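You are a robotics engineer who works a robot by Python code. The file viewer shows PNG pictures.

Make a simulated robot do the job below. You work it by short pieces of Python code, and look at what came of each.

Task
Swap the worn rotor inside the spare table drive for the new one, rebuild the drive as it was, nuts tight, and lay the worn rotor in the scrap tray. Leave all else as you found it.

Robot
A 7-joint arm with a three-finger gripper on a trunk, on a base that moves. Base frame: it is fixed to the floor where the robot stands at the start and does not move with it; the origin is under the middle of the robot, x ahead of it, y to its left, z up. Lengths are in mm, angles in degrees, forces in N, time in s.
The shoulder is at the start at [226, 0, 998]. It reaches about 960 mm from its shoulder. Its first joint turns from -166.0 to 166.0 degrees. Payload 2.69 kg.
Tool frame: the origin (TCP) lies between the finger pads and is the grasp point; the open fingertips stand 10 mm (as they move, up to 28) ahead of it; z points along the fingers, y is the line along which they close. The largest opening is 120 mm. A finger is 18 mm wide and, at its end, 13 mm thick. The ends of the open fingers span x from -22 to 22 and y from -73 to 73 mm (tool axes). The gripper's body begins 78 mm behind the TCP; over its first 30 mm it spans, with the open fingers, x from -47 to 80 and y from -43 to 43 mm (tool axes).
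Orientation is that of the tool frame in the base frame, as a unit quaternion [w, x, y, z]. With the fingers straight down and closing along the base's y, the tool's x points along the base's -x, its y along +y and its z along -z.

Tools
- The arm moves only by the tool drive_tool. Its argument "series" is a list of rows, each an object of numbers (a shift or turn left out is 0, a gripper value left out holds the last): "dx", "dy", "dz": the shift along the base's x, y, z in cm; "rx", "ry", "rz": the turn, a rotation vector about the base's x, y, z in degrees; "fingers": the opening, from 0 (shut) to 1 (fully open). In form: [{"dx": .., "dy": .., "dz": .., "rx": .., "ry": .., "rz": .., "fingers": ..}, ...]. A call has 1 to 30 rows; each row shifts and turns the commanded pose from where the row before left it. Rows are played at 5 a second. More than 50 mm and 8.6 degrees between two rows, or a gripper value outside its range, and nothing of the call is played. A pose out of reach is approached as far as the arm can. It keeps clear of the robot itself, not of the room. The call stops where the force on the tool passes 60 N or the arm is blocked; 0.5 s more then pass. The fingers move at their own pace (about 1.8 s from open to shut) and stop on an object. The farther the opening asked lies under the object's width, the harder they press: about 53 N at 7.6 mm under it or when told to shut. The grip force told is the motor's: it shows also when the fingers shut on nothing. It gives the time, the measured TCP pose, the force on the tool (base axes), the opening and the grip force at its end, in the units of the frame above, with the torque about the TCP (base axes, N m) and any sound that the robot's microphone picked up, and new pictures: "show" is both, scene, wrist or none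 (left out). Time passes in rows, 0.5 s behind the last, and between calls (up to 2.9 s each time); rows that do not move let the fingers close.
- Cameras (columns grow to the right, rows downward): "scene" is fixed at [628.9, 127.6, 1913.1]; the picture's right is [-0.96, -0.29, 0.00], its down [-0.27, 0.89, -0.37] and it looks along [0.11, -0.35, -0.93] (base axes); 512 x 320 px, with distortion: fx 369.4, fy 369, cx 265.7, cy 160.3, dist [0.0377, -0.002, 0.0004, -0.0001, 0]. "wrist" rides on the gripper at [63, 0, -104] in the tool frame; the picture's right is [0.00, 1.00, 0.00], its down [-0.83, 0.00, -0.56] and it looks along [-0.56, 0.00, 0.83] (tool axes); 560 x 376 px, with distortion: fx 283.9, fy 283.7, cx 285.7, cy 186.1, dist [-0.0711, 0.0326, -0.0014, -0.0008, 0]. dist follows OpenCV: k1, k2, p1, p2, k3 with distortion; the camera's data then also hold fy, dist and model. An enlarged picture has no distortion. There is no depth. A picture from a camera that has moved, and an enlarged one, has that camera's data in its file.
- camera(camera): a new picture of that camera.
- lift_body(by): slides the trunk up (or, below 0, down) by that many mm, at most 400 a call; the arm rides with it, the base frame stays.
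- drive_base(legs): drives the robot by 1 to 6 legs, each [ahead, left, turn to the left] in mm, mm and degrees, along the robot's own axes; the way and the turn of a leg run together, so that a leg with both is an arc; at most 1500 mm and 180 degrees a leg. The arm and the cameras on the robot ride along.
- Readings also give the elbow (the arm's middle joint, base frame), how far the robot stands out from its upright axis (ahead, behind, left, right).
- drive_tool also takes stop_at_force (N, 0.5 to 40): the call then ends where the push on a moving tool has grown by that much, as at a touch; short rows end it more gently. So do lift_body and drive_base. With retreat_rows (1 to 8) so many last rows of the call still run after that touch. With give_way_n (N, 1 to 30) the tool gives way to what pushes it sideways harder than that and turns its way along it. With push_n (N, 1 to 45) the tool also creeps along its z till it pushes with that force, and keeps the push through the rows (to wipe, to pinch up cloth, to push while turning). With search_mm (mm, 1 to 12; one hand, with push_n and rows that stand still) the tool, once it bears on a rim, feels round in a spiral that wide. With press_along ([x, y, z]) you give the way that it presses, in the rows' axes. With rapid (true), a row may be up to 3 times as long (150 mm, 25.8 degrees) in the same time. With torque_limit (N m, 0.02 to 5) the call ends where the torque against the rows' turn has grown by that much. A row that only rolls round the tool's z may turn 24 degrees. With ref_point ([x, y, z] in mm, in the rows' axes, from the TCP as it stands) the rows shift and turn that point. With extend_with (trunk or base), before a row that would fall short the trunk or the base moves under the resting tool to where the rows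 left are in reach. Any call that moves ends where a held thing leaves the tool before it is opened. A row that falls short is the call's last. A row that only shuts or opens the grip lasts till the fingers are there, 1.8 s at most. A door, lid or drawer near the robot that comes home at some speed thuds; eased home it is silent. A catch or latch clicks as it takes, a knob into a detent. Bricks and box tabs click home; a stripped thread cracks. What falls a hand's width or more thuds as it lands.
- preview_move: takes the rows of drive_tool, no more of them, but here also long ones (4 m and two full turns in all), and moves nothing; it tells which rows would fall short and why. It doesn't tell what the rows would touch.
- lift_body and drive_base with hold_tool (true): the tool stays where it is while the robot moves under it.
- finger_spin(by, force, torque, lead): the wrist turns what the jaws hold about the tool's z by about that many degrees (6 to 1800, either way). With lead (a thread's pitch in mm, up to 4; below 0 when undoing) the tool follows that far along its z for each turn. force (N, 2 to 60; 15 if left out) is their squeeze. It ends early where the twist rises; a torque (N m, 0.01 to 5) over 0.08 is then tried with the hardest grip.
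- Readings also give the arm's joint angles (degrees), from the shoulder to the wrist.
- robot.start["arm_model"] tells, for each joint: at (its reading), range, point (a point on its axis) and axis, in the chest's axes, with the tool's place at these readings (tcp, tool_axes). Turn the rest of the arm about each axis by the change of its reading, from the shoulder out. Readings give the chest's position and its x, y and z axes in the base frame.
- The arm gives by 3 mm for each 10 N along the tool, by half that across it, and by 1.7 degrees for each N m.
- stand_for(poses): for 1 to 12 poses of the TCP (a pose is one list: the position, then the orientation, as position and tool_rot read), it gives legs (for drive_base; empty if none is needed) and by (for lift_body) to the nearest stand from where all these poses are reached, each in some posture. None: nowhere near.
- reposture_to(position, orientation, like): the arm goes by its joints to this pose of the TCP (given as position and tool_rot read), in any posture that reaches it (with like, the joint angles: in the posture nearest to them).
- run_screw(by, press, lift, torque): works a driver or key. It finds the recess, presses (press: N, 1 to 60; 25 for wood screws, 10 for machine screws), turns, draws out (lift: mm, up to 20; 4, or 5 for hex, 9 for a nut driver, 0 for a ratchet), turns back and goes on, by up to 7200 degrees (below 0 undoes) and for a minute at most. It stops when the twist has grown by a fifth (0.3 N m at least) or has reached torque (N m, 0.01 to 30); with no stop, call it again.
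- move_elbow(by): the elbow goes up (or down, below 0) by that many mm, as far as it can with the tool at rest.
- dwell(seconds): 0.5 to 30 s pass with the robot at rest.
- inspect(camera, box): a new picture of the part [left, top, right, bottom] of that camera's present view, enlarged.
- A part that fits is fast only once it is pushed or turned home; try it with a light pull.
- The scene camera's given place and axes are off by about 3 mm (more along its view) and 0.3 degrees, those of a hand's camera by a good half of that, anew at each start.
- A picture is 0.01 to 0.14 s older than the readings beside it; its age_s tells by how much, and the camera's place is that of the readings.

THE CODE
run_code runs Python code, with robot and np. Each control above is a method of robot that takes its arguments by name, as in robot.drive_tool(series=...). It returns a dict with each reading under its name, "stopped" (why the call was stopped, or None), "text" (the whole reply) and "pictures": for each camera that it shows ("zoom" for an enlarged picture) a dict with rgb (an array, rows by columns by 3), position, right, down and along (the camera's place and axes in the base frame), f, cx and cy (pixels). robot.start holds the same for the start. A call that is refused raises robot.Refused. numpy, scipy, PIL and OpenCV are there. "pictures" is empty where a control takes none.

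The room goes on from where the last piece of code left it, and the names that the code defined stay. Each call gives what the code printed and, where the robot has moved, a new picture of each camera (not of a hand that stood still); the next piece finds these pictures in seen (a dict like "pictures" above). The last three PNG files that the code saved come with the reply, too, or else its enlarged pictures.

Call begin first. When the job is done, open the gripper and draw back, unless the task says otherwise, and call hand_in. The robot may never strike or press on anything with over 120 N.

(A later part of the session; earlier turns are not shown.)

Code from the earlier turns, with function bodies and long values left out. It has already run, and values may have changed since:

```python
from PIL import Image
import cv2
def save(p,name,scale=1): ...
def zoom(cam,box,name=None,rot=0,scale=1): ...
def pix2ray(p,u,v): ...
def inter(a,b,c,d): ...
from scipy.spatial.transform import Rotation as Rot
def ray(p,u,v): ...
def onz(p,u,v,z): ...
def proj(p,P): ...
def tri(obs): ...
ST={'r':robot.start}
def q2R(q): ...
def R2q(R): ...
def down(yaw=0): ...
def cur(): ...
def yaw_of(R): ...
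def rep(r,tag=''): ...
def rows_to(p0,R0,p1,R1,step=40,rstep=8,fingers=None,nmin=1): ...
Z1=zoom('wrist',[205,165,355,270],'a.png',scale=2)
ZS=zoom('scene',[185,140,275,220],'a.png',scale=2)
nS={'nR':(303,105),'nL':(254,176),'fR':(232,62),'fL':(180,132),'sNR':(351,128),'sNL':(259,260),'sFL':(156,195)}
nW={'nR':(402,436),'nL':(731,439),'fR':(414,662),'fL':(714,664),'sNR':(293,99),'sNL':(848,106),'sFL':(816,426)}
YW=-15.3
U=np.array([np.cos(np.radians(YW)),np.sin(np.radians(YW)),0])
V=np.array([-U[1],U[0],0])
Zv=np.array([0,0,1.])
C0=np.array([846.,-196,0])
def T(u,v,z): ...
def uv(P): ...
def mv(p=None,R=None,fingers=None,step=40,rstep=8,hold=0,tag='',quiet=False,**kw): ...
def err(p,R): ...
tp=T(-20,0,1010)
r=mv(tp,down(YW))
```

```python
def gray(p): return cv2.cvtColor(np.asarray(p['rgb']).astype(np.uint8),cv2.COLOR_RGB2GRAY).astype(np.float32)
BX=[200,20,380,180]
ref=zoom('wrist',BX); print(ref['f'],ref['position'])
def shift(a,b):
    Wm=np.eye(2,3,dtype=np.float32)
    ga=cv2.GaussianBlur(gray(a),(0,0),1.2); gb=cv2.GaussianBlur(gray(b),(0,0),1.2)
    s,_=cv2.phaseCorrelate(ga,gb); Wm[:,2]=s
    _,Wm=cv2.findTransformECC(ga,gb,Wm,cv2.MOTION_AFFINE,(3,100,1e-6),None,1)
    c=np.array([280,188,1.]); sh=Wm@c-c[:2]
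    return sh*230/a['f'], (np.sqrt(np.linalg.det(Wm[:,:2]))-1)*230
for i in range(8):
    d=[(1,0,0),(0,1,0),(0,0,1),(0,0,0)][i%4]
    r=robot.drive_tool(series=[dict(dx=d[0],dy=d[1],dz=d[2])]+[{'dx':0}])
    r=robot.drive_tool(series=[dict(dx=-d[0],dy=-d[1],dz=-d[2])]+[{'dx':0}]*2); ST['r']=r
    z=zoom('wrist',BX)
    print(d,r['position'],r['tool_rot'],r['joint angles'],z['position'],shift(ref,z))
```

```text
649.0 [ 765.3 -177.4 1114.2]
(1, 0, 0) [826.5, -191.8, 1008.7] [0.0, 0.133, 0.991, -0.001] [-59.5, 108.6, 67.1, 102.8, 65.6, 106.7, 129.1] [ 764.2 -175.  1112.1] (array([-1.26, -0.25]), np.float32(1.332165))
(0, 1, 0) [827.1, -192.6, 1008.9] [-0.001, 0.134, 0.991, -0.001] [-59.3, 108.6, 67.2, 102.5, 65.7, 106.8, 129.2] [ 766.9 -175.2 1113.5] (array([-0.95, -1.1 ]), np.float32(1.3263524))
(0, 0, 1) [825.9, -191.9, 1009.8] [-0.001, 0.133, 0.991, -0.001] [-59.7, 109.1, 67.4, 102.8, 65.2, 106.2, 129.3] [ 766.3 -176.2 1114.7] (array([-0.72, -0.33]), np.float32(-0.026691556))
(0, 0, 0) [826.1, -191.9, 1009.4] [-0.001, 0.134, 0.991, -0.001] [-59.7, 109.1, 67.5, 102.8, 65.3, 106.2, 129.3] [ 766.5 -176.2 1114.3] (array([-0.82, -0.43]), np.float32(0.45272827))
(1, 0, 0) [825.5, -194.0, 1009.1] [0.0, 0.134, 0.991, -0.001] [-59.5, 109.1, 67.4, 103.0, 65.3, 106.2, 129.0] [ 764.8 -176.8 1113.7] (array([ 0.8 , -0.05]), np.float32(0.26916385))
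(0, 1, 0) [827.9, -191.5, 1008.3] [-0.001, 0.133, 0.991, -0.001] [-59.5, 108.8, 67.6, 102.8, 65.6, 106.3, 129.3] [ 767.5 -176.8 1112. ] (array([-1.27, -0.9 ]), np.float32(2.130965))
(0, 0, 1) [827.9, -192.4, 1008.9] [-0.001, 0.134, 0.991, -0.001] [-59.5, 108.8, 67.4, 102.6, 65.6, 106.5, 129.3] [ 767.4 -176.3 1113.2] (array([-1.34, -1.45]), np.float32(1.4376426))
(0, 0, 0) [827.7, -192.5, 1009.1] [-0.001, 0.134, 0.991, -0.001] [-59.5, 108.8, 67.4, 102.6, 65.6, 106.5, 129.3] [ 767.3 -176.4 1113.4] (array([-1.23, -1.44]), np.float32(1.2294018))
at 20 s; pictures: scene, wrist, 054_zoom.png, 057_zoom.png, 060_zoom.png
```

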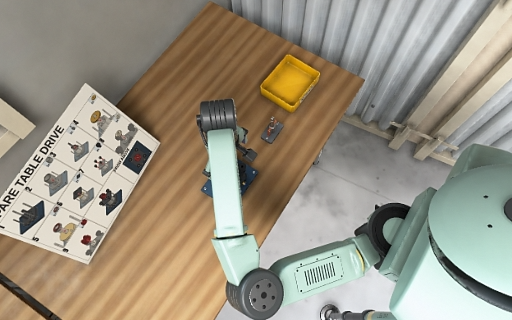

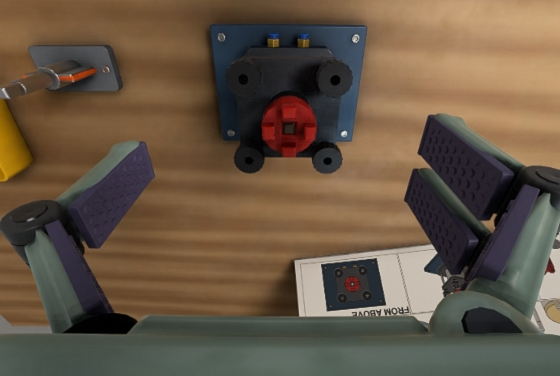

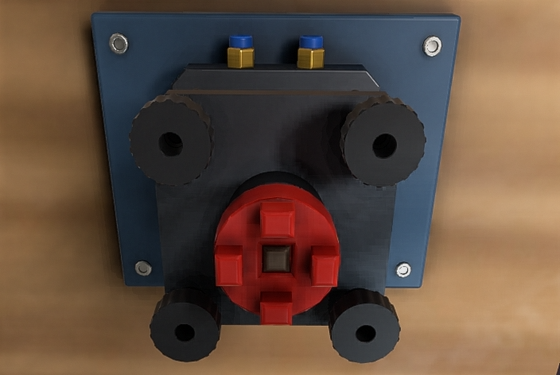

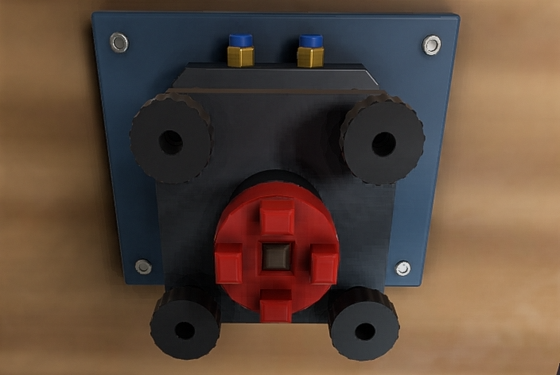

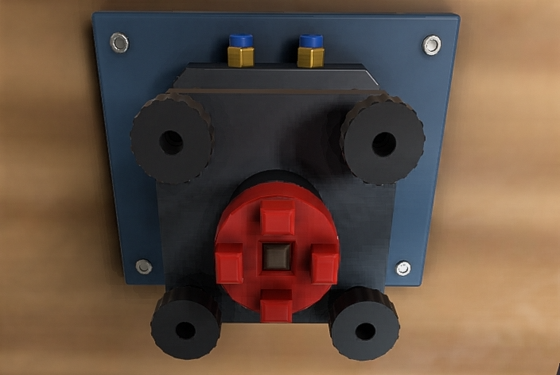

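```python
CMD={'p':np.array([826.9,-192.3,1009.0]),'R':down(-15.3)}
def play(rows,tag='',quiet=False,**kw):
    r=robot.drive_tool(series=rows,**kw); ST['r']=r
    if r['stopped'] or any(k in kw for k in('push_n','give_way_n')):
        CMD['p'],CMD['R']=cur()
    else:
        for w in rows:
            CMD['p']=CMD['p']+10*np.array([w.get('dx',0),w.get('dy',0),w.get('dz',0)])
            CMD['R']=Rot.from_rotvec(np.radians([w.get('rx',0),w.get('ry',0),w.get('rz',0)]))*CMD['R']
    if not quiet or r['stopped']: rep(r,tag)
    return r
def mv(p=None,R=None,fingers=None,step=40,rstep=8,hold=1,tag='',quiet=False,**kw):
    if p is None: p=CMD['p']
    if R is None: R=CMD['R']
    rows=rows_to(CMD['p'],CMD['R'],p,R,step,rstep,fingers)+[{'dx':0.} for _ in range(hold)]
    for i in range(0,len(rows),30):
        r=play(rows[i:i+30],tag,quiet or i+30<len(rows),**kw)
        if r['stopped']: break
    return r
def rep(r,tag=''):
    ST['r']=r
    R=q2R(r['tool_rot']); z=R.as_matrix()[:,2]
    F=np.array(r.get('mean force',r['contact_force']))
    print(tag,'uvz',uv(r['position']),'cmd',uv(CMD['p']),'yaw %.1f'%(yaw_of(R)-YW),'tilt',np.degrees([z@U,z@V]),'F',np.array([F@U,F@V,F[2]]),'T',np.array(r['wrist_torque']),'w',r['grip_width'],'g',r['grasp_force'],'stop',r['stopped'])
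    for l in r['text'].split('\n'):
        k=l.split(':')[0]
        if k not in ('time','position','tool_rot','contact_force','wrist_torque','grip_width','grasp_force','joint angles','elbow','trunk travel left (down, up)','robot x, y, heading','stands out','chest position','chest axes','mean force','joints allow a turn about the tool\'s z of') and l.strip(): print('    >',l)
    return r
def D(y=0): return down(YW+y)
def wcam(): return robot.camera(camera='wrist')['pictures']['wrist']
def zoom_at(base,P,halfpx=47,cam='wrist'):
    u,v=proj(base,P)[0]
    Wd,Hd=(560,376) if cam=='wrist' else (512,320)
    hw=halfpx; hh=halfpx*Hd/Wd
    if not(0<u<Wd and 0<v<Hd): return None
    u=np.clip(u,hw,Wd-hw); v=np.clip(v,hh,Hd-hh)
    return zoom(cam,[int(round(u-hw)),int(round(v-hh)),int(round(u+hw)),int(round(v+hh))])
FEAT={'sNR':T(-48.5,-65,806),'sNL':T(-48.5,65,806),'sFR':T(48.5,-65,806),'sFL':T(48.5,65,806),
      'nNR':T(-32,-32,905),'nNL':T(-32,32,905),'nFR':T(32,-32,905),'nFL':T(32,32,905)}
def grid(ims,cols=4,name='g.png',labels=None):
    h=max(i.shape[0] for i in ims); w=max(i.shape[1] for i in ims); rws=(len(ims)+cols-1)//cols
    G=np.zeros((rws*h,cols*w,3),np.uint8)
    for k,i in enumerate(ims):
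        G[k//cols*h:k//cols*h+i.shape[0],k%cols*w:k%cols*w+i.shape[1]]=i
        if labels: cv2.putText(G,str(labels[k]),(k%cols*w+3,k//cols*h+14),0,0.45,(255,255,0),1)
    Image.fromarray(G).save(name)
def crop(p,c,h=60):
    return cv2.getRectSubPix(np.ascontiguousarray(p['rgb'].astype(np.uint8)),(2*h+1,2*h+1),(float(c[0]),float(c[1])))
VIEWS=[]
def take_view(feats=None):
    b=wcam(); d={'base':b,'pose':cur(),'cmd':(CMD['p'].copy(),CMD['R']),'z':{}}
    for k in (feats or FEAT):
        z=zoom_at(b,FEAT[k])
        if z is not None: d['z'][k]=z
    return d
for (u,v,z,y) in [(-20,0,1010,0),(-60,0,990,0),(-10,0,990,-35),(0,0,990,0),(0,0,990,45),(0,0,990,90),(0,0,990,135),(0,0,990,180),(40,0,990,180),(0,-40,990,90),(-30,40,1020,45),(-30,-40,1020,0)]:
    r=mv(T(u,v,z),D(y),hold=2)
    VIEWS.append(take_view())
ims=[];lab=[]
for i,d in enumerate(VIEWS):
    for k in FEAT:
        ims.append(crop(d['z'][k],proj(d['z'][k],FEAT[k])[0]) if k in d['z'] else np.zeros((121,121,3),np.uint8)); lab.append(f'{i}{k}')
grid(ims,8,'g.png',lab)
grid([d['base']['rgb'] for d in VIEWS],3,'h.png')
```

```text
uvz [ -18.48   -0.29 1010.2 ] cmd [ -20.    0. 1010.] yaw -0.1 tilt [-0.1  -0.13] F [0.08 0.02 0.07] T [ 0.02 -0.01  0.  ] w 120.1 g 0.0 stop None
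 uvz [-58.94  -0.57 991.2 ] cmd [-60.  -0. 990.] yaw -0.1 tilt [ 0.14 -0.21] F [-0.64  0.41 -0.61] T [-0.01 -0.01  0.  ] w 120.1 g 0.2 stop None
 uvz [-10.52   1.68 990.2 ] cmd [-10.   0. 990.] yaw -35.3 tilt [-0.36 -0.05] F [ 0.26  0.52 -0.27] T [ 0.   -0.01 -0.04] w 120.1 g 0.0 stop None
 uvz [ -0.81   0.3  990.8 ] cmd [ -0.  -0. 990.] yaw 0.1 tilt [ 0.03 -0.23] F [ 0.39 -0.09  0.27] T [ 0.02 -0.02 -0.01] w 120.1 g 0.1 stop None
 uvz [ -1.04   0.03 990.2 ] cmd [ -0.  -0. 990.] yaw 45.3 tilt [0.1  0.06] F [ 0.14 -0.27 -0.08] T [0.   0.01 0.01] w 120.1 g 0.0 stop None
 uvz [ -0.95   1.19 990.  ] cmd [ -0.  -0. 990.] yaw 90.0 tilt [0. 0.] F [ 0.2  -0.14  0.35] T [0.04 0.03 0.01] w 120.1 g 0.0 stop None
 uvz [ -0.34   0.11 988.8 ] cmd [ -0.  -0. 990.] yaw 135.1 tilt [-0.11  0.03] F [ 0.31 -0.29 -0.09] T [-0.02  0.04  0.01] w 120.1 g 0.0 stop None
 uvz [ -0.38   0.62 990.4 ] cmd [ -0.  -0. 990.] yaw 180.1 tilt [-0.11 -0.02] F [ 0.47 -0.34  0.45] T [0.   0.02 0.02] w 120.1 g 0.1 stop None
 uvz [ 38.28  -0.1  989.2 ] cmd [ 40.  -0. 990.] yaw 180.0 tilt [-0.13  0.1 ] F [ 0.34  0.2  -0.07] T [ 0.03 -0.03  0.  ] w 120.1 g 0.0 stop None
 uvz [ -0.35 -40.42 989.4 ] cmd [  0. -40. 990.] yaw 89.8 tilt [0.48 0.06] F [-0.14 -0.39 -0.06] T [ 0.02 -0.02  0.  ] w 120.1 g 0.0 stop None
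 uvz [ -31.91   41.97 1021.3 ] cmd [ -30.   40. 1020.] yaw 45.0 tilt [ 0.37 -0.18] F [-0.24  0.24  0.23] T [0.   0.04 0.03] w 120.1 g 0.1 stop None
 uvz [ -32.17  -40.42 1021.7 ] cmd [ -30.  -40. 1020.] yaw -0.2 tilt [ 0.14 -0.21] F [-0.02 -0.43 -0.29] T [0.01 0.01 0.  ] w 120.1 g 0.1 stop None
at 39 s; pictures: scene, wrist, g.png, h.png
```

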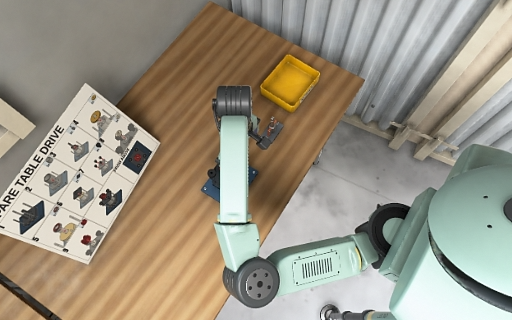

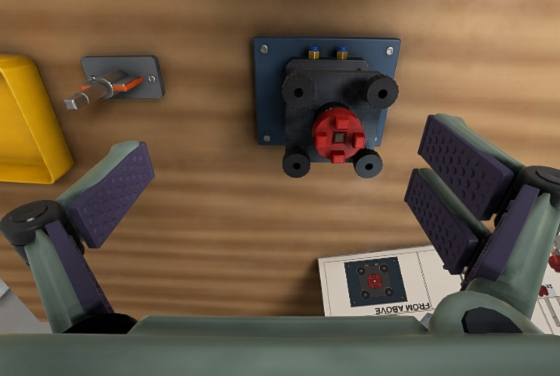

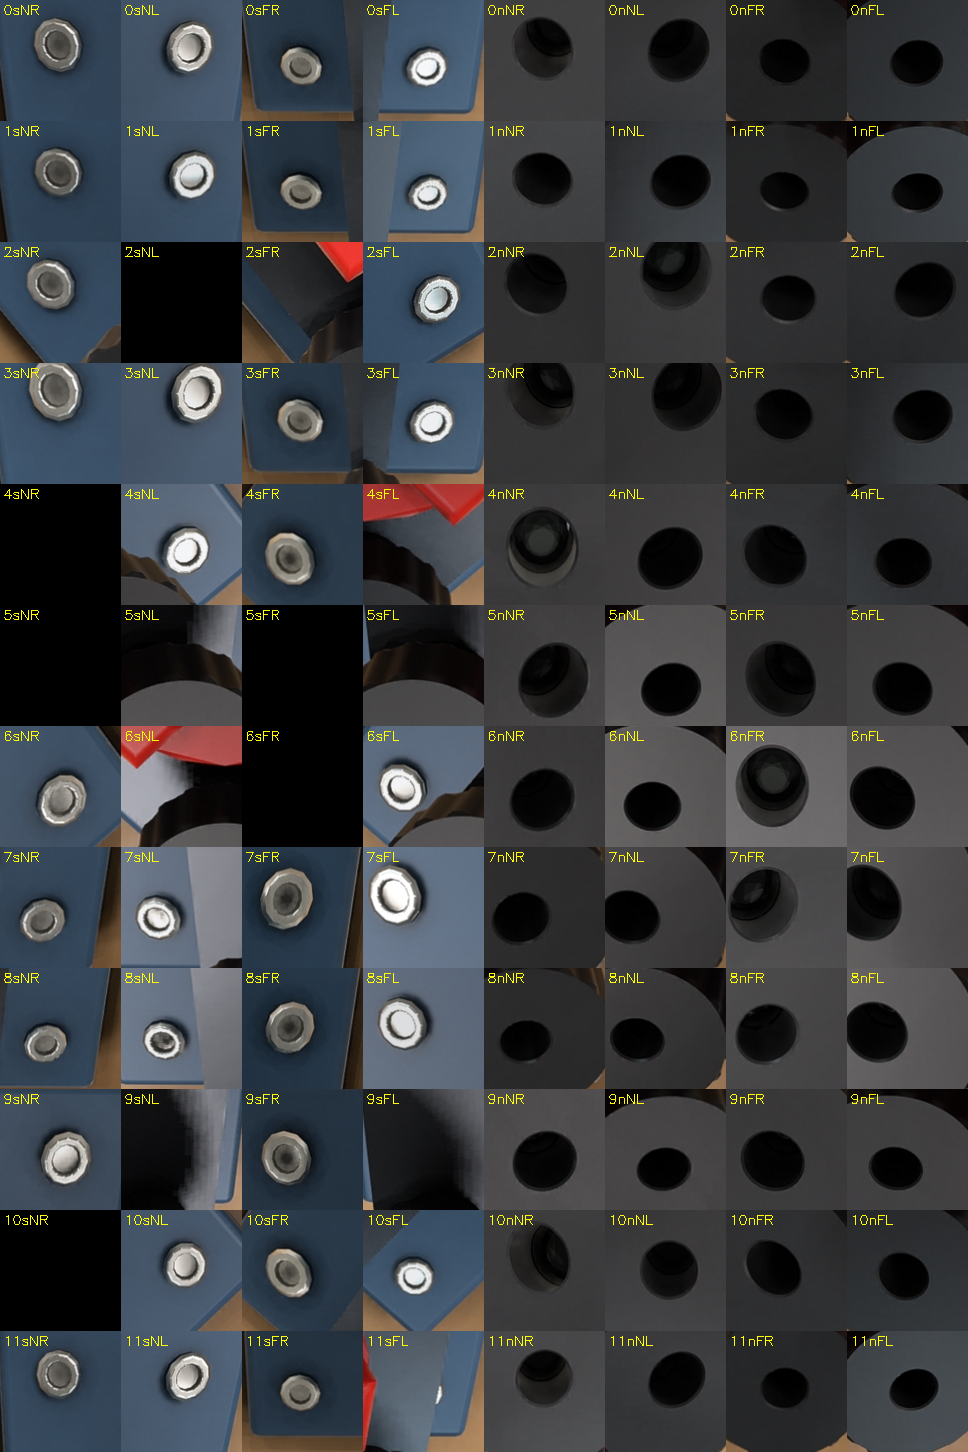

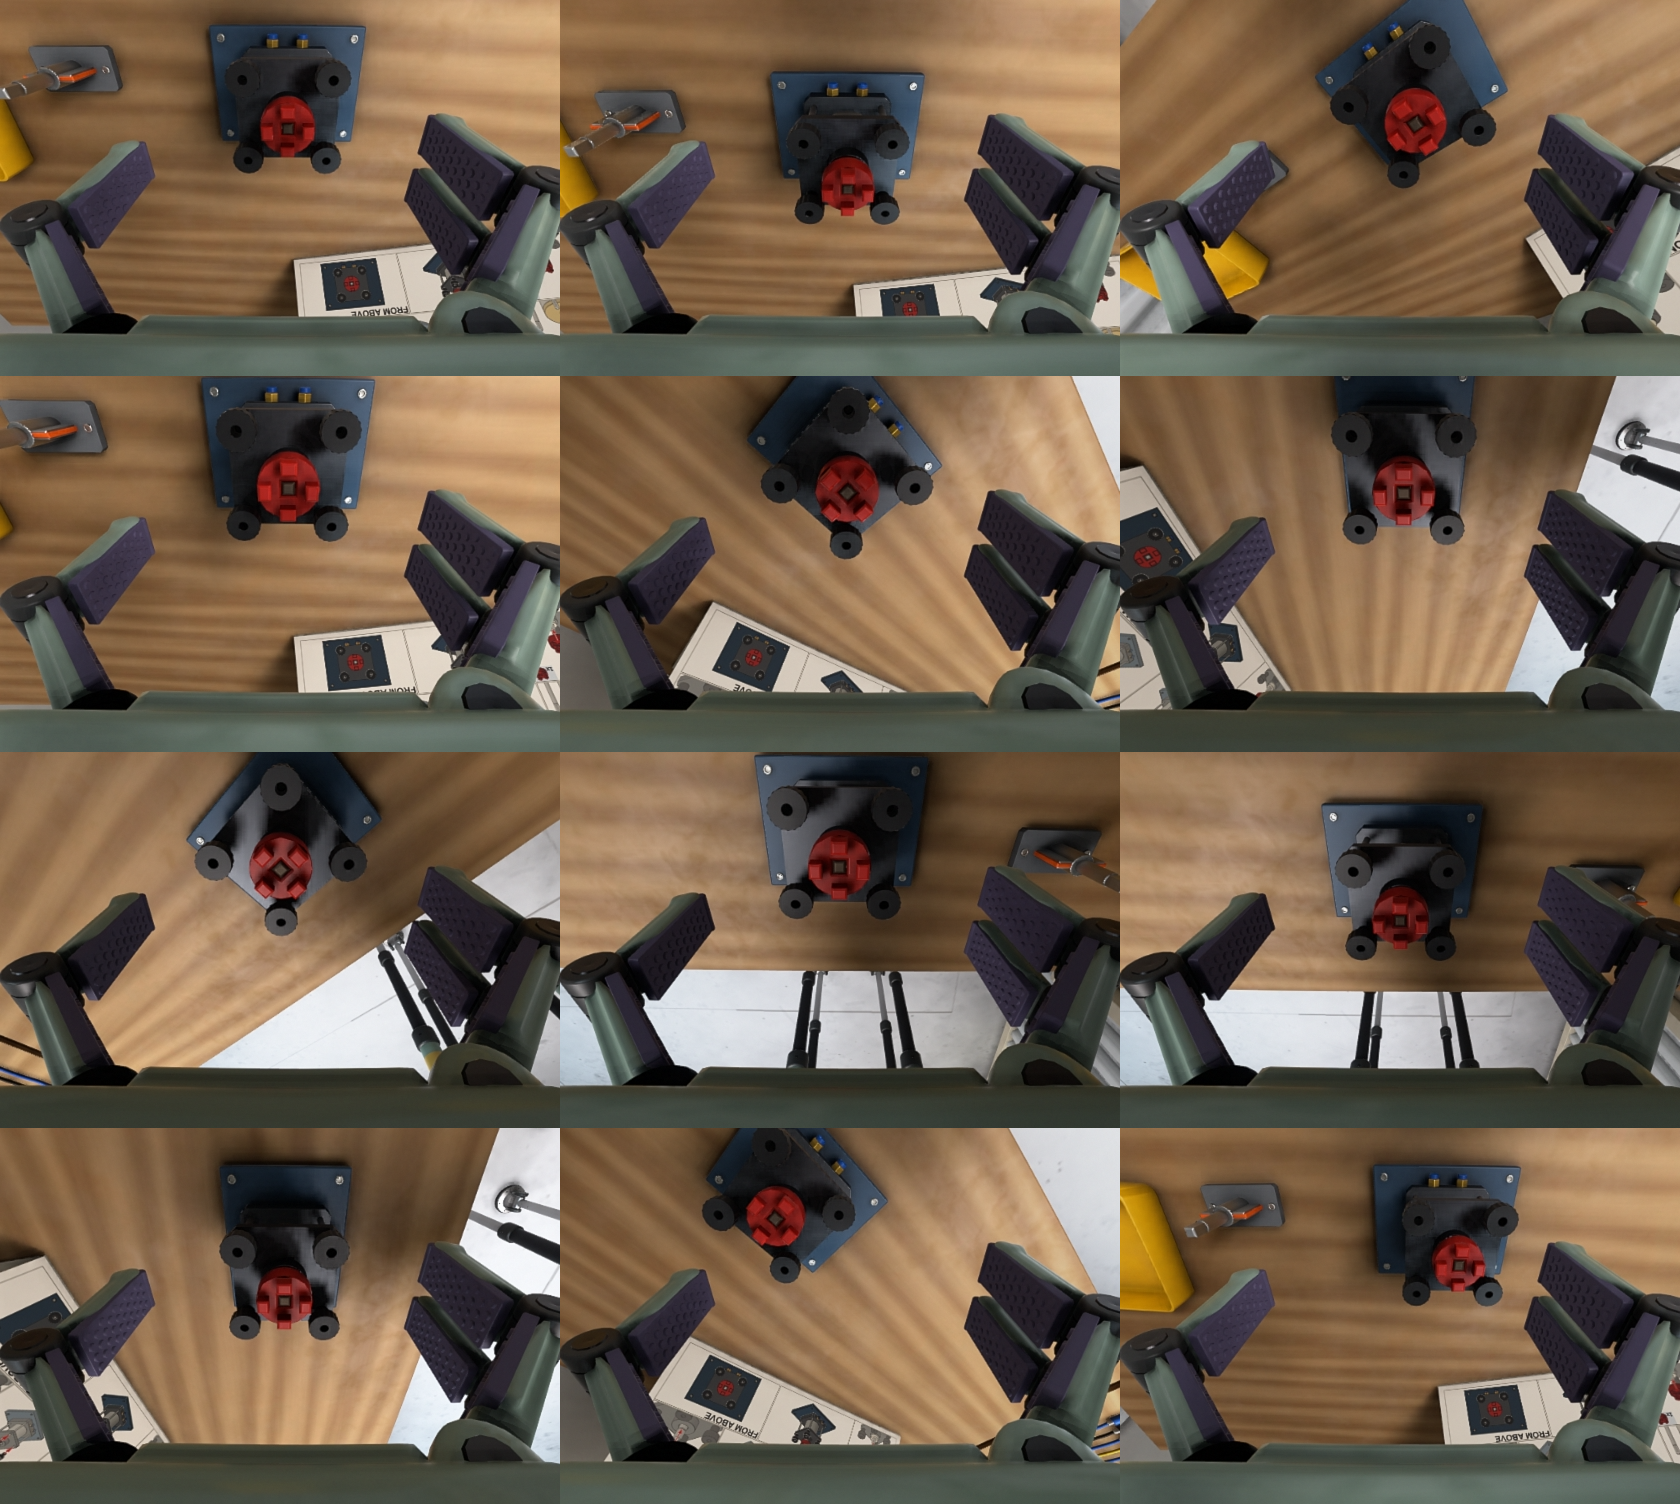

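```python
from scipy.optimize import least_squares
from scipy import ndimage as ndi
def rectify(p,P,half,res,ax=None):
    a,b=(U,V) if ax is None else ax
    g=np.arange(-half,half+1e-6,res); A,B=np.meshgrid(g,g,indexing='ij')
    pts=P+A.reshape(-1,1)*a+B.reshape(-1,1)*b
    q=proj(p,pts).astype(np.float32).reshape(len(g),len(g),2)
    return cv2.remap(np.ascontiguousarray(p['rgb'].astype(np.uint8)),q[...,0],q[...,1],cv2.INTER_CUBIC,borderMode=cv2.BORDER_REPLICATE),g
def circ_fit(I,g,rr,sign,search):
    # I scalar image; find circle radius in rr with outward gradient*sign max
    res=g[1]-g[0]; Is=ndi.gaussian_filter(I.astype(float),0.12/res)
    ga,gb=np.gradient(Is); th=np.linspace(0,2*np.pi,72,endpoint=False); c,s=np.cos(th),np.sin(th)
    sc=np.percentile(np.hypot(ga,gb),97)+1e-9
    def samp(a,b):
        ia=(a-g[0])/res; ib=(b-g[0])/res
        return sign*(ndi.map_coordinates(ga,[ia,ib],order=1)*c+ndi.map_coordinates(gb,[ia,ib],order=1)*s)
    o=np.arange(-search,search+1e-6,0.2); A,B=np.meshgrid(o,o,indexing='ij'); best=(-1e9,)
    for r in np.arange(rr[0],rr[1]+1e-6,0.15):
        S=np.tanh(samp(A[...,None]+r*c,B[...,None]+r*s)/sc*2).mean(-1); i=np.unravel_index(S.argmax(),S.shape)
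        if S[i]>best[0]: best=(S[i],A[i],B[i],r)
    _,a,b,r=best
    t=np.arange(-0.45,0.451,0.025)[:,None]
    G=samp(a+(r+t)*c,b+(r+t)*s); rad=r+t[G.argmax(0),0]
    pa,pb=a+rad*c,b+rad*s
    f=least_squares(lambda x:np.hypot(pa-x[0],pb-x[1])-x[2],[a,b,r],loss='cauchy',f_scale=0.08)
    return f.x,best[0],np.median(abs(f.fun))
def nrm(p,px): return np.array([(px[0]-p['cx'])/p['f'],(px[1]-p['cy'])/p['f']])
def detect(p,P,kind,search=5.):
    im,g=rectify(p,P,search+6,0.08); f=im.astype(float)
    if kind=='s':
        I=(f[...,2]-f[...,0])/(f.sum(-1)+30); x,s,e=circ_fit(I,g,(3.2,4.0),1,search)
    elif kind=='n':
        I=np.log(f.sum(-1)+30); x,s,e=circ_fit(I,g,(2.8,3.6),1,search)
    Pc=P+x[0]*U+x[1]*V; px=proj(p,Pc)[0]
    res=g[1]-g[0]; cv2.circle(im,(int((x[1]-g[0])/res*16),int((x[0]-g[0])/res*16)),int(x[2]/res*16),(0,255,0),1,cv2.LINE_AA,4)
    return dict(n=nrm(p,px),r=x[2],score=s,e=e,im=cv2.resize(im,(121,121),interpolation=cv2.INTER_AREA),P=Pc)
ims=[];lab=[]
for i,d in enumerate(VIEWS):
    d['det']={}
    for k in FEAT:
        if k in d['z']:
            o=detect(d['z'][k],FEAT[k],k[0]); d['det'][k]=o; ims.append(o['im']); lab.append('%.2f %.2f %.2f'%(o['r'],o['score'],o['e']))
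        else: ims.append(np.zeros((121,121,3),np.uint8)); lab.append('')
grid(ims,8,'g.png',lab)
```

```text
at 39 s; pictures: g.png
```

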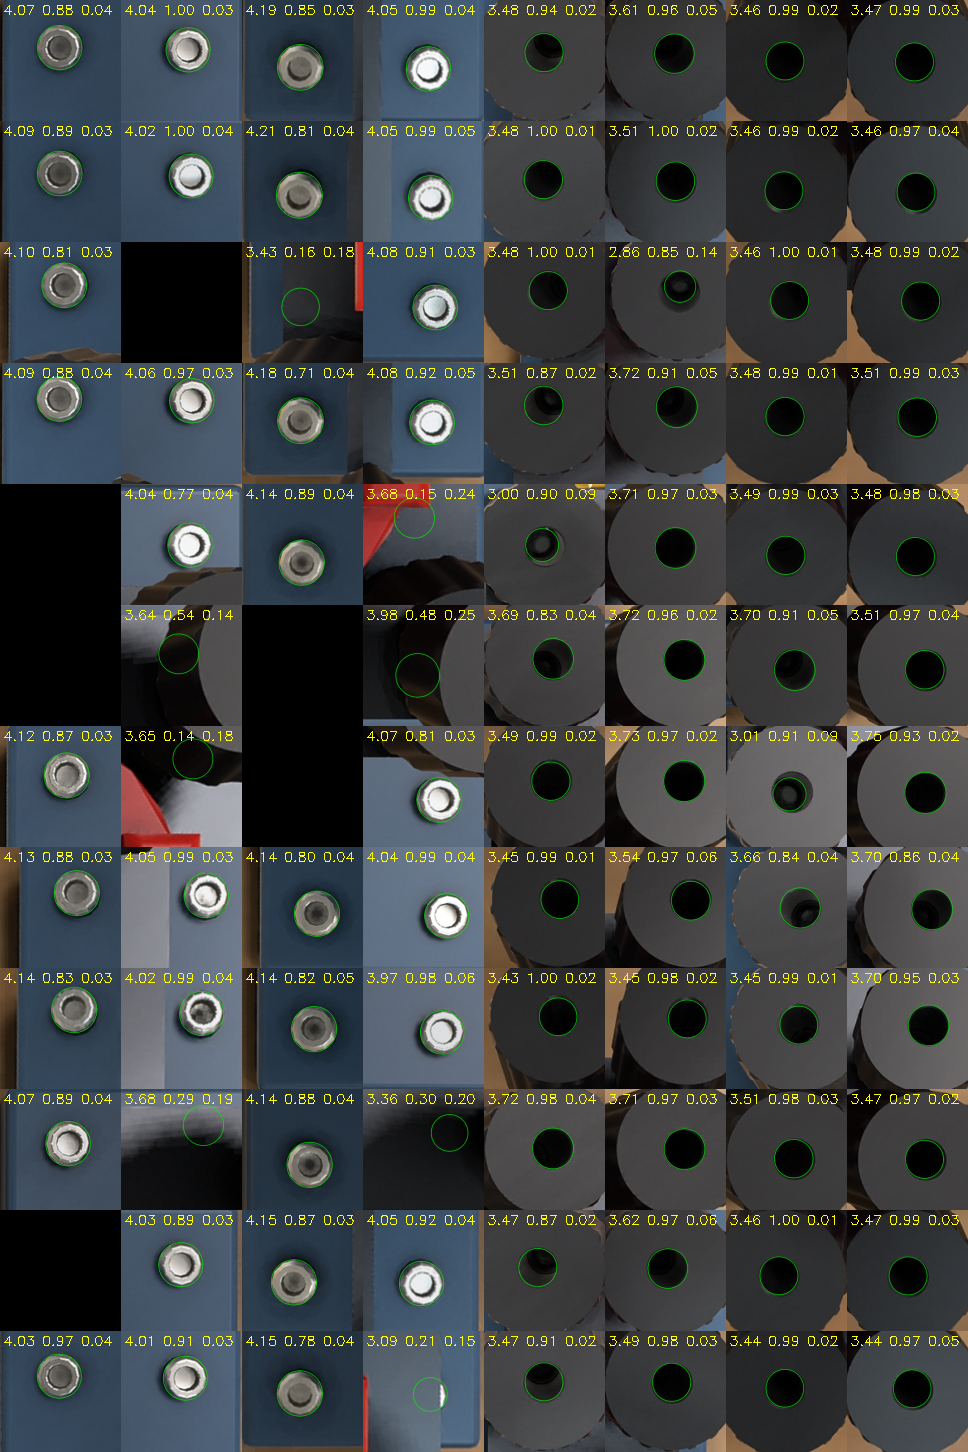

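```python
def camR(p):
    Mx=np.stack([p['right'],p['down'],p['along']],1); return Rot.from_matrix(Mx)
# nominal mount
Rm0=Rot.from_matrix(np.mean([ (d['pose'][1].inv()*camR(d['base'])).as_matrix() for d in VIEWS],0))
tm0=np.mean([d['pose'][1].inv().apply(d['base']['position']-d['pose'][0]) for d in VIEWS],0)
print(Rm0.as_matrix(),tm0)
for d in VIEWS: print(d['pose'][1].inv().apply(d['base']['position']-d['pose'][0])-tm0, np.degrees((Rm0.inv()*d['pose'][1].inv()*camR(d['base'])).as_rotvec()))
keys=list(FEAT)
def good(o): return o['score']>0.7 and o['e']<0.07
def unpack(x):
    Rm=Rm0*Rot.from_rotvec(np.radians(x[:3])); tm=tm0+x[3:6]
    Fs={k:FEAT[k]+x[6+3*i:9+3*i] for i,k in enumerate(keys)}; o=6+3*len(keys)
    ps=[(d['pose'][0]+x[o+6*i:o+6*i+3],Rot.from_rotvec(np.radians(x[o+6*i+3:o+6*i+6]))*d['pose'][1]) for i,d in enumerate(VIEWS)]
    return Rm,tm,Fs,ps,o
def resid(x,parts=False):
    Rm,tm,Fs,ps,o=unpack(x); a=[];b=[]
    for i,d in enumerate(VIEWS):
        p,R=ps[i]; Rc=R*Rm; pc=p+R.apply(tm)
        for k,ob in d['det'].items():
            if good(ob):
                c=Rc.inv().apply(Fs[k]-pc); a+=list((c[:2]/c[2]-ob['n'])*c[2]/0.08)
        b+=list(x[o+6*i:o+6*i+3]/0.5)+list(x[o+6*i+3:o+6*i+6]/0.13)
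    b+=list(x[:3]/0.25)+list(x[3:6]/2.5)
    return (np.array(a),np.array(b)) if parts else np.array(a+b)
sol=least_squares(resid,np.zeros(6+3*len(keys)+6*len(VIEWS)),loss='soft_l1',f_scale=2)
Rm,tm,Fs,ps,o=unpack(sol.x); a,b=resid(sol.x,True)
cov=np.sqrt(np.diag(np.linalg.inv(sol.jac.T@sol.jac)))
print('mount',sol.x[:6],cov[:6],tm,'rms',a.std()*0.08)
for k in keys: print(k,uv(Fs[k]))
print(cov[6:12])
print(sol.x[o:].reshape(-1,6))
print('true-cmd'); 
for i,d in enumerate(VIEWS): print(uv(ps[i][0])-uv(d['cmd'][0]), np.degrees((ps[i][1]*d['cmd'][1].inv()).as_rotvec()))
```

```text
[[ 0.01 -0.83 -0.56]
 [ 1.    0.    0.  ]
 [-0.   -0.56  0.83]] [  63.67   -0.54 -104.35]
[0.01 0.03 0.16] [-0.04 -0.06 -0.01]
[ 0.46 -0.27 -0.91] [0.03 0.08 0.13]
[-0.7  -0.97 -0.76] [-0.08  0.06 -0.07]
[ 0.49 -0.72 -0.78] [-0.03  0.03  0.07]
[-0.98 -1.63  1.03] [-0.08 -0.09 -0.06]
[0.52 0.63 0.15] [-0.1   0.01 -0.05]
[ 0.64  1.56 -1.66] [ 0.06 -0.03  0.06]
[-0.21  1.12  0.52] [0.06 0.03 0.  ]
[0.18 0.05 0.8 ] [0.01 0.12 0.2 ]
[0.76 0.41 0.47] [-0.01  0.05 -0.03]
[0.15 0.29 0.8 ] [ 0.07 -0.09 -0.15]
[-1.33 -0.51  0.19] [ 0.11 -0.11 -0.09]
mount [-0.06  0.08 -0.01 -2.32  1.32  0.01] [0.06 0.12 0.17 0.46 0.34 2.5 ] [  61.35    0.78 -104.34] rms 0.03785139421372272
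sNR [-49.8  -60.97 815.49]
sNL [-49.55  66.44 815.36]
sFR [ 47.71 -61.14 815.47]
sFL [ 48.02  66.25 815.24]
nNR [-32.86 -29.13 911.  ]
nNL [-32.72  34.7  911.04]
nFR [ 30.88 -29.26 911.  ]
nFL [ 30.97  34.5  911.  ]
[0.43 0.41 2.94 0.36 0.47 2.94]
[[-0.36  0.43 -0.   -0.01  0.03  0.01]
 [-0.33  0.52  0.19  0.1   0.04  0.  ]
 [-0.65 -0.81  0.79 -0.03  0.04  0.05]
 [ 0.31 -0.35  0.13  0.01 -0.06 -0.05]
 [ 0.59 -0.33 -0.28 -0.03  0.02  0.06]
 [-0.04 -0.5  -0.11  0.08 -0.07 -0.02]
 [-0.31 -0.04  0.68 -0.01 -0.05 -0.1 ]
 [ 0.04 -0.46 -0.37 -0.01 -0.05  0.03]
 [ 0.51  0.59  0.01 -0.06  0.06 -0.07]
 [-0.45  0.57 -0.63  0.08  0.04  0.01]
 [-0.    0.06 -0.65 -0.11  0.    0.05]
 [ 0.82  0.28  0.32  0.03 -0.02  0.04]]
true-cmd
[1.06 0.03 0.2 ] [-0.11  0.16 -0.09]
[ 0.61 -0.16  1.39] [-0.14 -0.04 -0.1 ]
[-0.93  0.73  0.99] [ 0.01  0.4  -0.22]
[-0.41  0.04  0.93] [-0.22 -0.03  0.07]
[-0.38 -0.14 -0.08] [ 0.   -0.1   0.38]
[-0.86  0.7  -0.11] [ 0.08 -0.07  0.01]
[-0.63 -0.01 -0.52] [0.05 0.05 0.04]
[-0.21  0.19  0.03] [0.   0.06 0.15]
[-1.38  0.6  -0.79] [ 0.07  0.16 -0.06]
[-0.93  0.   -1.23] [ 0.01 -0.45 -0.22]
[-1.92  2.02  0.65] [-0.38 -0.31  0.01]
[-1.45  0.07  2.02] [-0.21 -0.1  -0.17]
at 39 s; pictures: none, as the robot has not moved
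```

```python
for k in FEAT: FEAT[k]=Fs[k].copy()
def DT(y,t): return D(y)*Rot.from_euler('y',-t,degrees=True)
print(DT(0,25).as_matrix()[:,2]@np.stack([U,V,Zv],1))
def prev(p,R):
    r=robot.preview_move(series=rows_to(CMD['p'],CMD['R'],p,R)); print(r['text'])
prev(T(-95,0,945),DT(0,25))
r=mv(T(-95,0,1000),DT(0,25)); r=mv(T(-95,0,945),DT(0,25),hold=2); print(r['joint angles'])
VIEWS.append(take_view()); b=VIEWS[-1]['base']
SV1=zoom_at(b,T(0,0,885),100); save(SV1,'a.png',2)
SV2=zoom_at(b,T(0,0,915),50); save(SV2,'b.png',2)
```

```text
[ 0.42  0.   -0.91]
every row is in reach
 uvz [ -95.91   -2.6  1001.3 ] cmd [ -95.    0. 1000.] yaw 0.2 tilt [24.42 -0.31] F [-0.19  1.09 -0.8 ] T [ 0.01 -0.03 -0.01] w 120.1 g 0.1 stop None
 uvz [-96.57   1.68 945.  ] cmd [-95.  -0. 945.] yaw 0.1 tilt [24.18 -0.25] F [ 0.53  0.23 -1.01] T [ 0.   -0.01 -0.01] w 120.1 g 0.1 stop None
[-78.2, 97.0, 59.3, 140.6, 84.3, 92.8, 115.4]
at 41 s; pictures: scene, wrist, a.png, b.png
```

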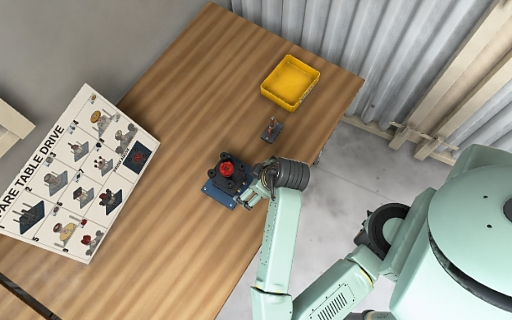

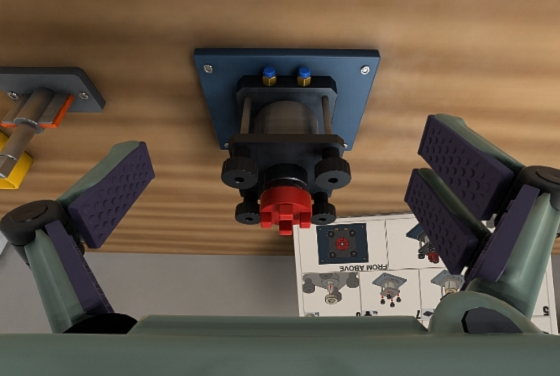

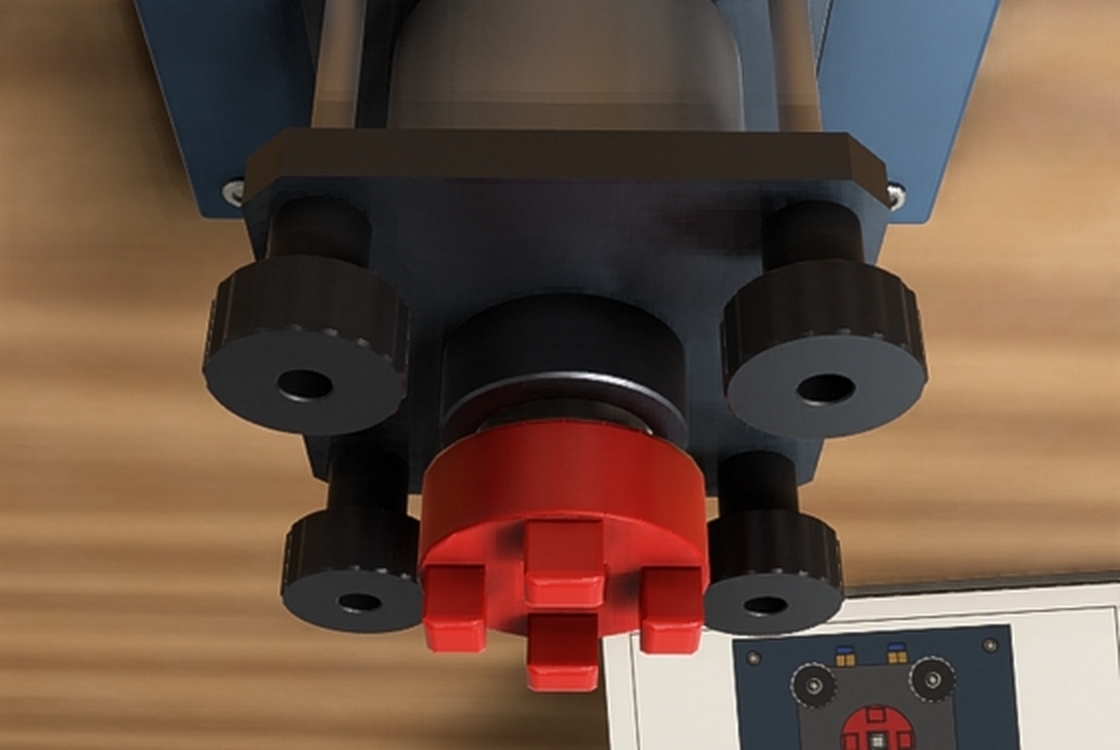

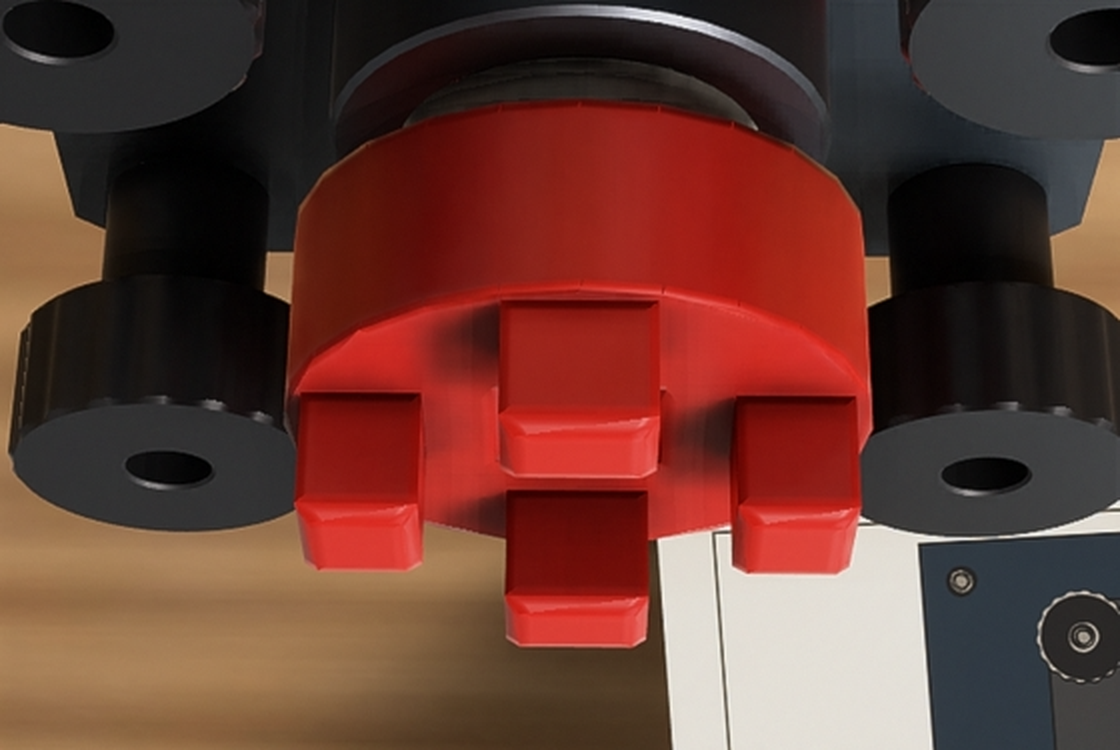

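```python
mv(T(-80,0,1000),DT(0,20),hold=2); VIEWS.append(take_view())
mv(T(10,0,1000),DT(0,-15),hold=2); VIEWS.append(take_view())
mv(T(30,0,1000),DT(0,-28),hold=2); VIEWS.append(take_view())
mv(T(-20,30,1010),D(0)*Rot.from_euler('x',-18,degrees=True),hold=2); VIEWS.append(take_view())
mv(T(-20,-30,1010),D(0)*Rot.from_euler('x',18,degrees=True),hold=2); VIEWS.append(take_view())
mv(T(-20,0,1010),D(0),hold=2); VIEWS.append(take_view())
ims=[];lab=[]
for i,d in enumerate(VIEWS[12:]):
    d['det']={}
    for k in FEAT:
        if k in d['z']:
            o=detect(d['z'][k],FEAT[k],k[0]); d['det'][k]=o; ims.append(o['im']); lab.append('%.2f %.2f %.2f'%(o['r'],o['score'],o['e']))
        else: ims.append(np.zeros((121,121,3),np.uint8)); lab.append('')
grid(ims,8,'g.png',lab)
LOC={'sNR':(-49,-64,0),'sNL':(-49,64,0),'sFR':(49,-64,0),'sFL':(49,64,0),'nNR':(-32,-32,1),'nNL':(-32,32,1),'nFR':(32,-32,1),'nFL':(32,32,1)}
def unpack(x):
    Rm=Rm0*Rot.from_rotvec(np.radians(x[:3])); tm=tm0+x[3:6]
    Rd=Rot.from_euler('z',YW+x[9],degrees=True); c=T(0,0,815)+x[6:9]
    Fs={k:c+Rd.apply([l[0]+np.sign(l[0])*x[11]*(1-l[2]),l[1]+np.sign(l[1])*x[12]*(1-l[2]),l[2]*(96+x[10])]) for k,l in LOC.items()}; o=13
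    ps=[(d['pose'][0]+x[o+6*i:o+6*i+3],Rot.from_rotvec(np.radians(x[o+6*i+3:o+6*i+6]))*d['pose'][1]) for i,d in enumerate(VIEWS)]
    return Rm,tm,Fs,ps,o
sol=least_squares(resid,np.zeros(13+6*len(VIEWS)),loss='soft_l1',f_scale=2)
Rm,tm,Fs,ps,o=unpack(sol.x); a,b=resid(sol.x,True)
cov=np.sqrt(np.diag(np.linalg.inv(sol.jac.T@sol.jac)))
print('x',sol.x[:13],'\nsd',cov[:13],tm,'rms',a.std()*0.08)
print(sol.x[o:].reshape(-1,6).std(0))
```

```text
uvz [ -81.73    1.28 1001.  ] cmd [ -80.    0. 1000.] yaw -0.2 tilt [19.73 -0.35] F [0.24 0.29 0.73] T [ 0.   -0.03 -0.05] w 120.1 g 0.0 stop None
 uvz [   8.29    0.4  1000.1 ] cmd [  10.   -0. 1000.] yaw -0.0 tilt [-14.86  -0.28] F [1.24 0.55 0.3 ] T [-0.02 -0.03 -0.02] w 120.1 g 0.1 stop None
 uvz [ 29.22  -0.3  999.5 ] cmd [  30.   -0. 1000.] yaw -0.0 tilt [-27.02  -0.15] F [ 0.56 -0.01  0.08] T [-0.01  0.04 -0.01] w 120.1 g 0.1 stop None
 uvz [ -20.26   27.84 1009.9 ] cmd [ -20.   30. 1010.] yaw 0.1 tilt [ 0.12 17.61] F [-0.47  0.07 -0.39] T [-0.03  0.01 -0.03] w 120.1 g 0.0 stop None
 uvz [ -20.71  -30.03 1011.6 ] cmd [ -20.  -30. 1010.] yaw 0.1 tilt [  0.07 -17.47] F [-0.39 -0.05  0.19] T [-0.02  0.02  0.01] w 120.1 g 0.2 stop None
 uvz [ -21.19   -0.61 1009.6 ] cmd [ -20.    0. 1010.] yaw 0.1 tilt [0. 0.] F [ 0.09  0.27 -0.2 ] T [ 0.02  0.01 -0.02] w 120.1 g 0.1 stop None
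x [-0.05  0.05  0.03 -2.17  1.5   1.4  -0.28  2.9  -2.12 -0.17  0.03 -0.05 -0.05] 
sd [0.04 0.07 0.1  0.19 0.24 0.67 0.16 0.17 0.7  0.12 0.15 0.03 0.04] [  61.5     0.96 -102.95] rms 0.04179656396585119
[0.56 0.58 0.39 0.07 0.05 0.05]
at 49 s; pictures: scene, wrist, g.png
```

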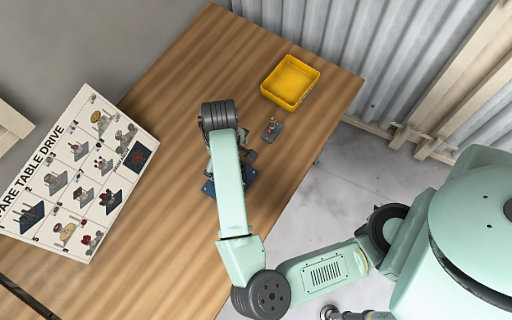

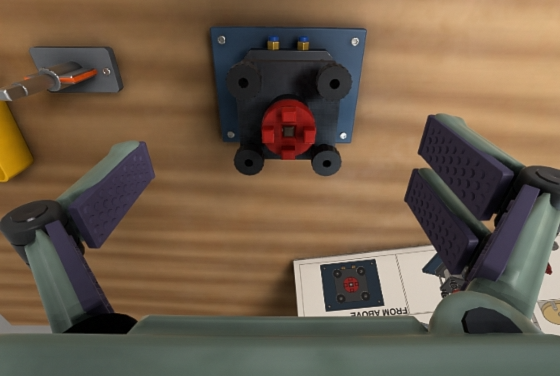

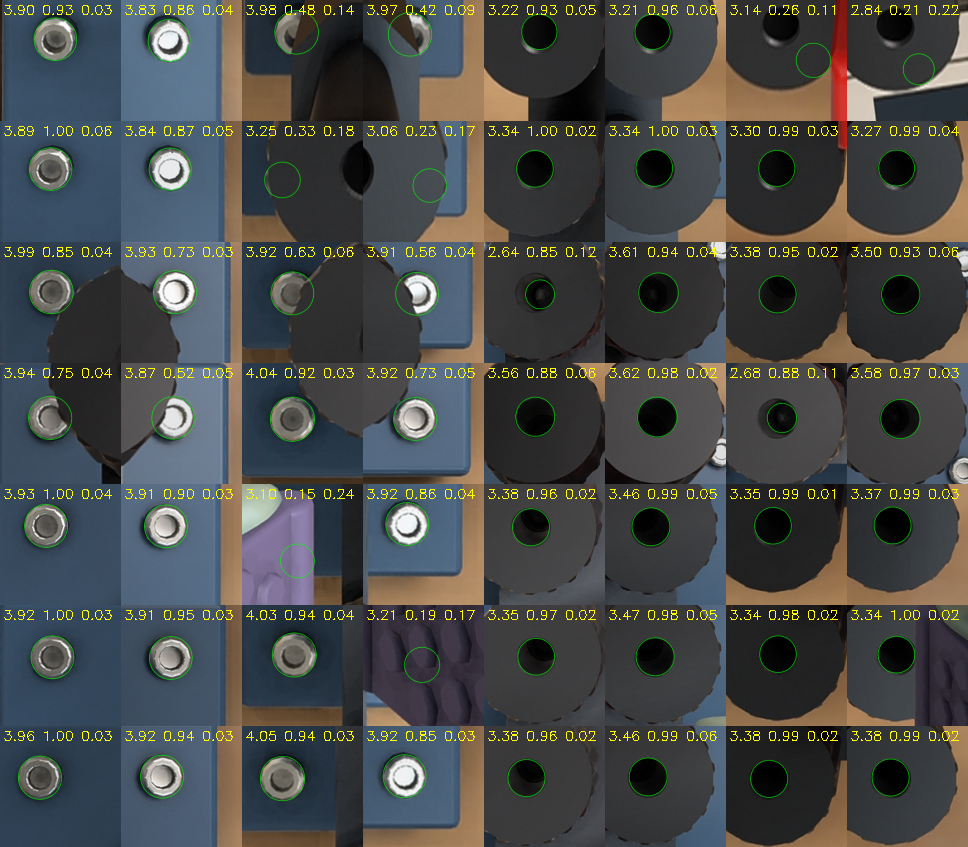

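```python
C0=C0+np.array([sol.x[6],sol.x[7],0]); YW=YW+sol.x[9]
U=np.array([np.cos(np.radians(YW)),np.sin(np.radians(YW)),0]); V=np.array([-U[1],U[0],0])
FEAT={k:Fs[k].copy() for k in Fs}
for i,d in enumerate(VIEWS): d['true']=ps[i]
def fix(p,pose):
    q=dict(p); Rc=(pose[1]*Rm).as_matrix(); q['position']=pose[0]+pose[1].apply(tm)
    q['right'],q['down'],q['along']=Rc[:,0],Rc[:,1],Rc[:,2]; return q
def onplane(p,px,P0,n):
    d=ray(p,*px); o=p['position']; return o+d*((P0-o)@n)/(d@n)
s1=fix(SV1,VIEWS[12]['true']); s2=fix(SV2,VIEWS[12]['true'])
def onu(p,x,y,u,sc=2): return uv(onplane(p,((x+.5)/sc-.5,(y+.5)/sc-.5),T(u,0,0),U))
def onh(p,x,y,z,sc=2): return uv(onplane(p,((x+.5)/sc-.5,(y+.5)/sc-.5),T(0,0,z),Zv))
print('coupling sides',onu(s2,287,410,0),onu(s2,874,415,0))
print('coupling front',onu(s2,580,102,-19),onu(s2,580,286,-19), 'dog', onu(s2,580,410,-18))
print('boss sides',onu(s1,442,430,0),onu(s1,689,430,0))
print('boss front',onu(s1,565,292,-17),onu(s1,565,374,-17))
print('spacer front',onu(s2,580,58,-12))
print('cover front',onu(s1,565,130,-41),onu(s1,565,179,-41), onu(s1,280,176,-41),onu(s1,851,182,-41), onu(s1,243,194,-36),onu(s1,889,203,-36))
print('nut',onh(s1,203,372,908.9),onh(s1,408,385,908.9),onu(s1,312,255,-45),onu(s1,305,330,-45),onu(s1,320,196,-39),onu(s1,270,230,-32),onu(s1,371,230,-32))
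print('cyl',onu(s1,391,100,0),onu(s1,744,100,0))
b=fix(VIEWS[12]['base'],VIEWS[12]['true'])
print('plate',onu(b,285,49,-58,1),onu(b,285,57,-58,1))
```

```text
coupling sides [ -0.   -19.77 919.23] [ -0.    20.16 919.28]
coupling front [-19.    -0.03 906.06] [-19.     0.04 919.56] dog [-18.     0.09 927.68]
boss sides [  0.   -17.65 896.28] [ -0.    18.06 895.96]
boss front [-17.    -0.05 883.87] [-17.     0.02 897.47]
spacer front [-12.    -0.02 898.32]
cover front [-41.    -0.25 875.51] [-41.    -0.21 883.65] [-41.   -36.21 883.54] [-41.    35.92 883.77] [-36.   -41.85 882.4 ] [-36.    41.72 883.04]
nut [-34.54 -44.02 908.9 ] [-31.95 -19.33 908.9 ] [-45.   -30.29 898.96] [-45.   -30.14 909.77] [-39.   -31.28 885.08] [-32.   -38.7  885.11] [-32.   -25.51 884.98]
cyl [ -0.   -28.95 832.85] [  0.    29.47 832.22]
plate [-58.    -1.45 799.58] [-58.    -1.38 810.34]
at 49 s; pictures: none, as the robot has not moved
```

```python
mv(T(-20,200,1000),D(0))
FP={}
for w in (70,58,40,25,10):
    r=play([{'fingers':w/120}]+[{'dx':0}]*2,quiet=True); print(w,r['grip_width'])
    FP[w]=(zoom('wrist',[145,75,425,263]),r['grip_width'])
grid([FP[w][0]['rgb'] for w in FP],2,'g.png',list(FP))
```

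```text
uvz [-21.53 198.13 998.8 ] cmd [ -20.  200. 1000.] yaw 0.2 tilt [ 0.02 -0.11] F [ 0.47 -0.18  0.1 ] T [ 0.01 -0.03  0.  ] w 120.1 g 0.0 stop None
70 69.4
58 57.4
40 40.3
25 24.3
10 8.7
at 57 s; pictures: scene, wrist, g.png
```

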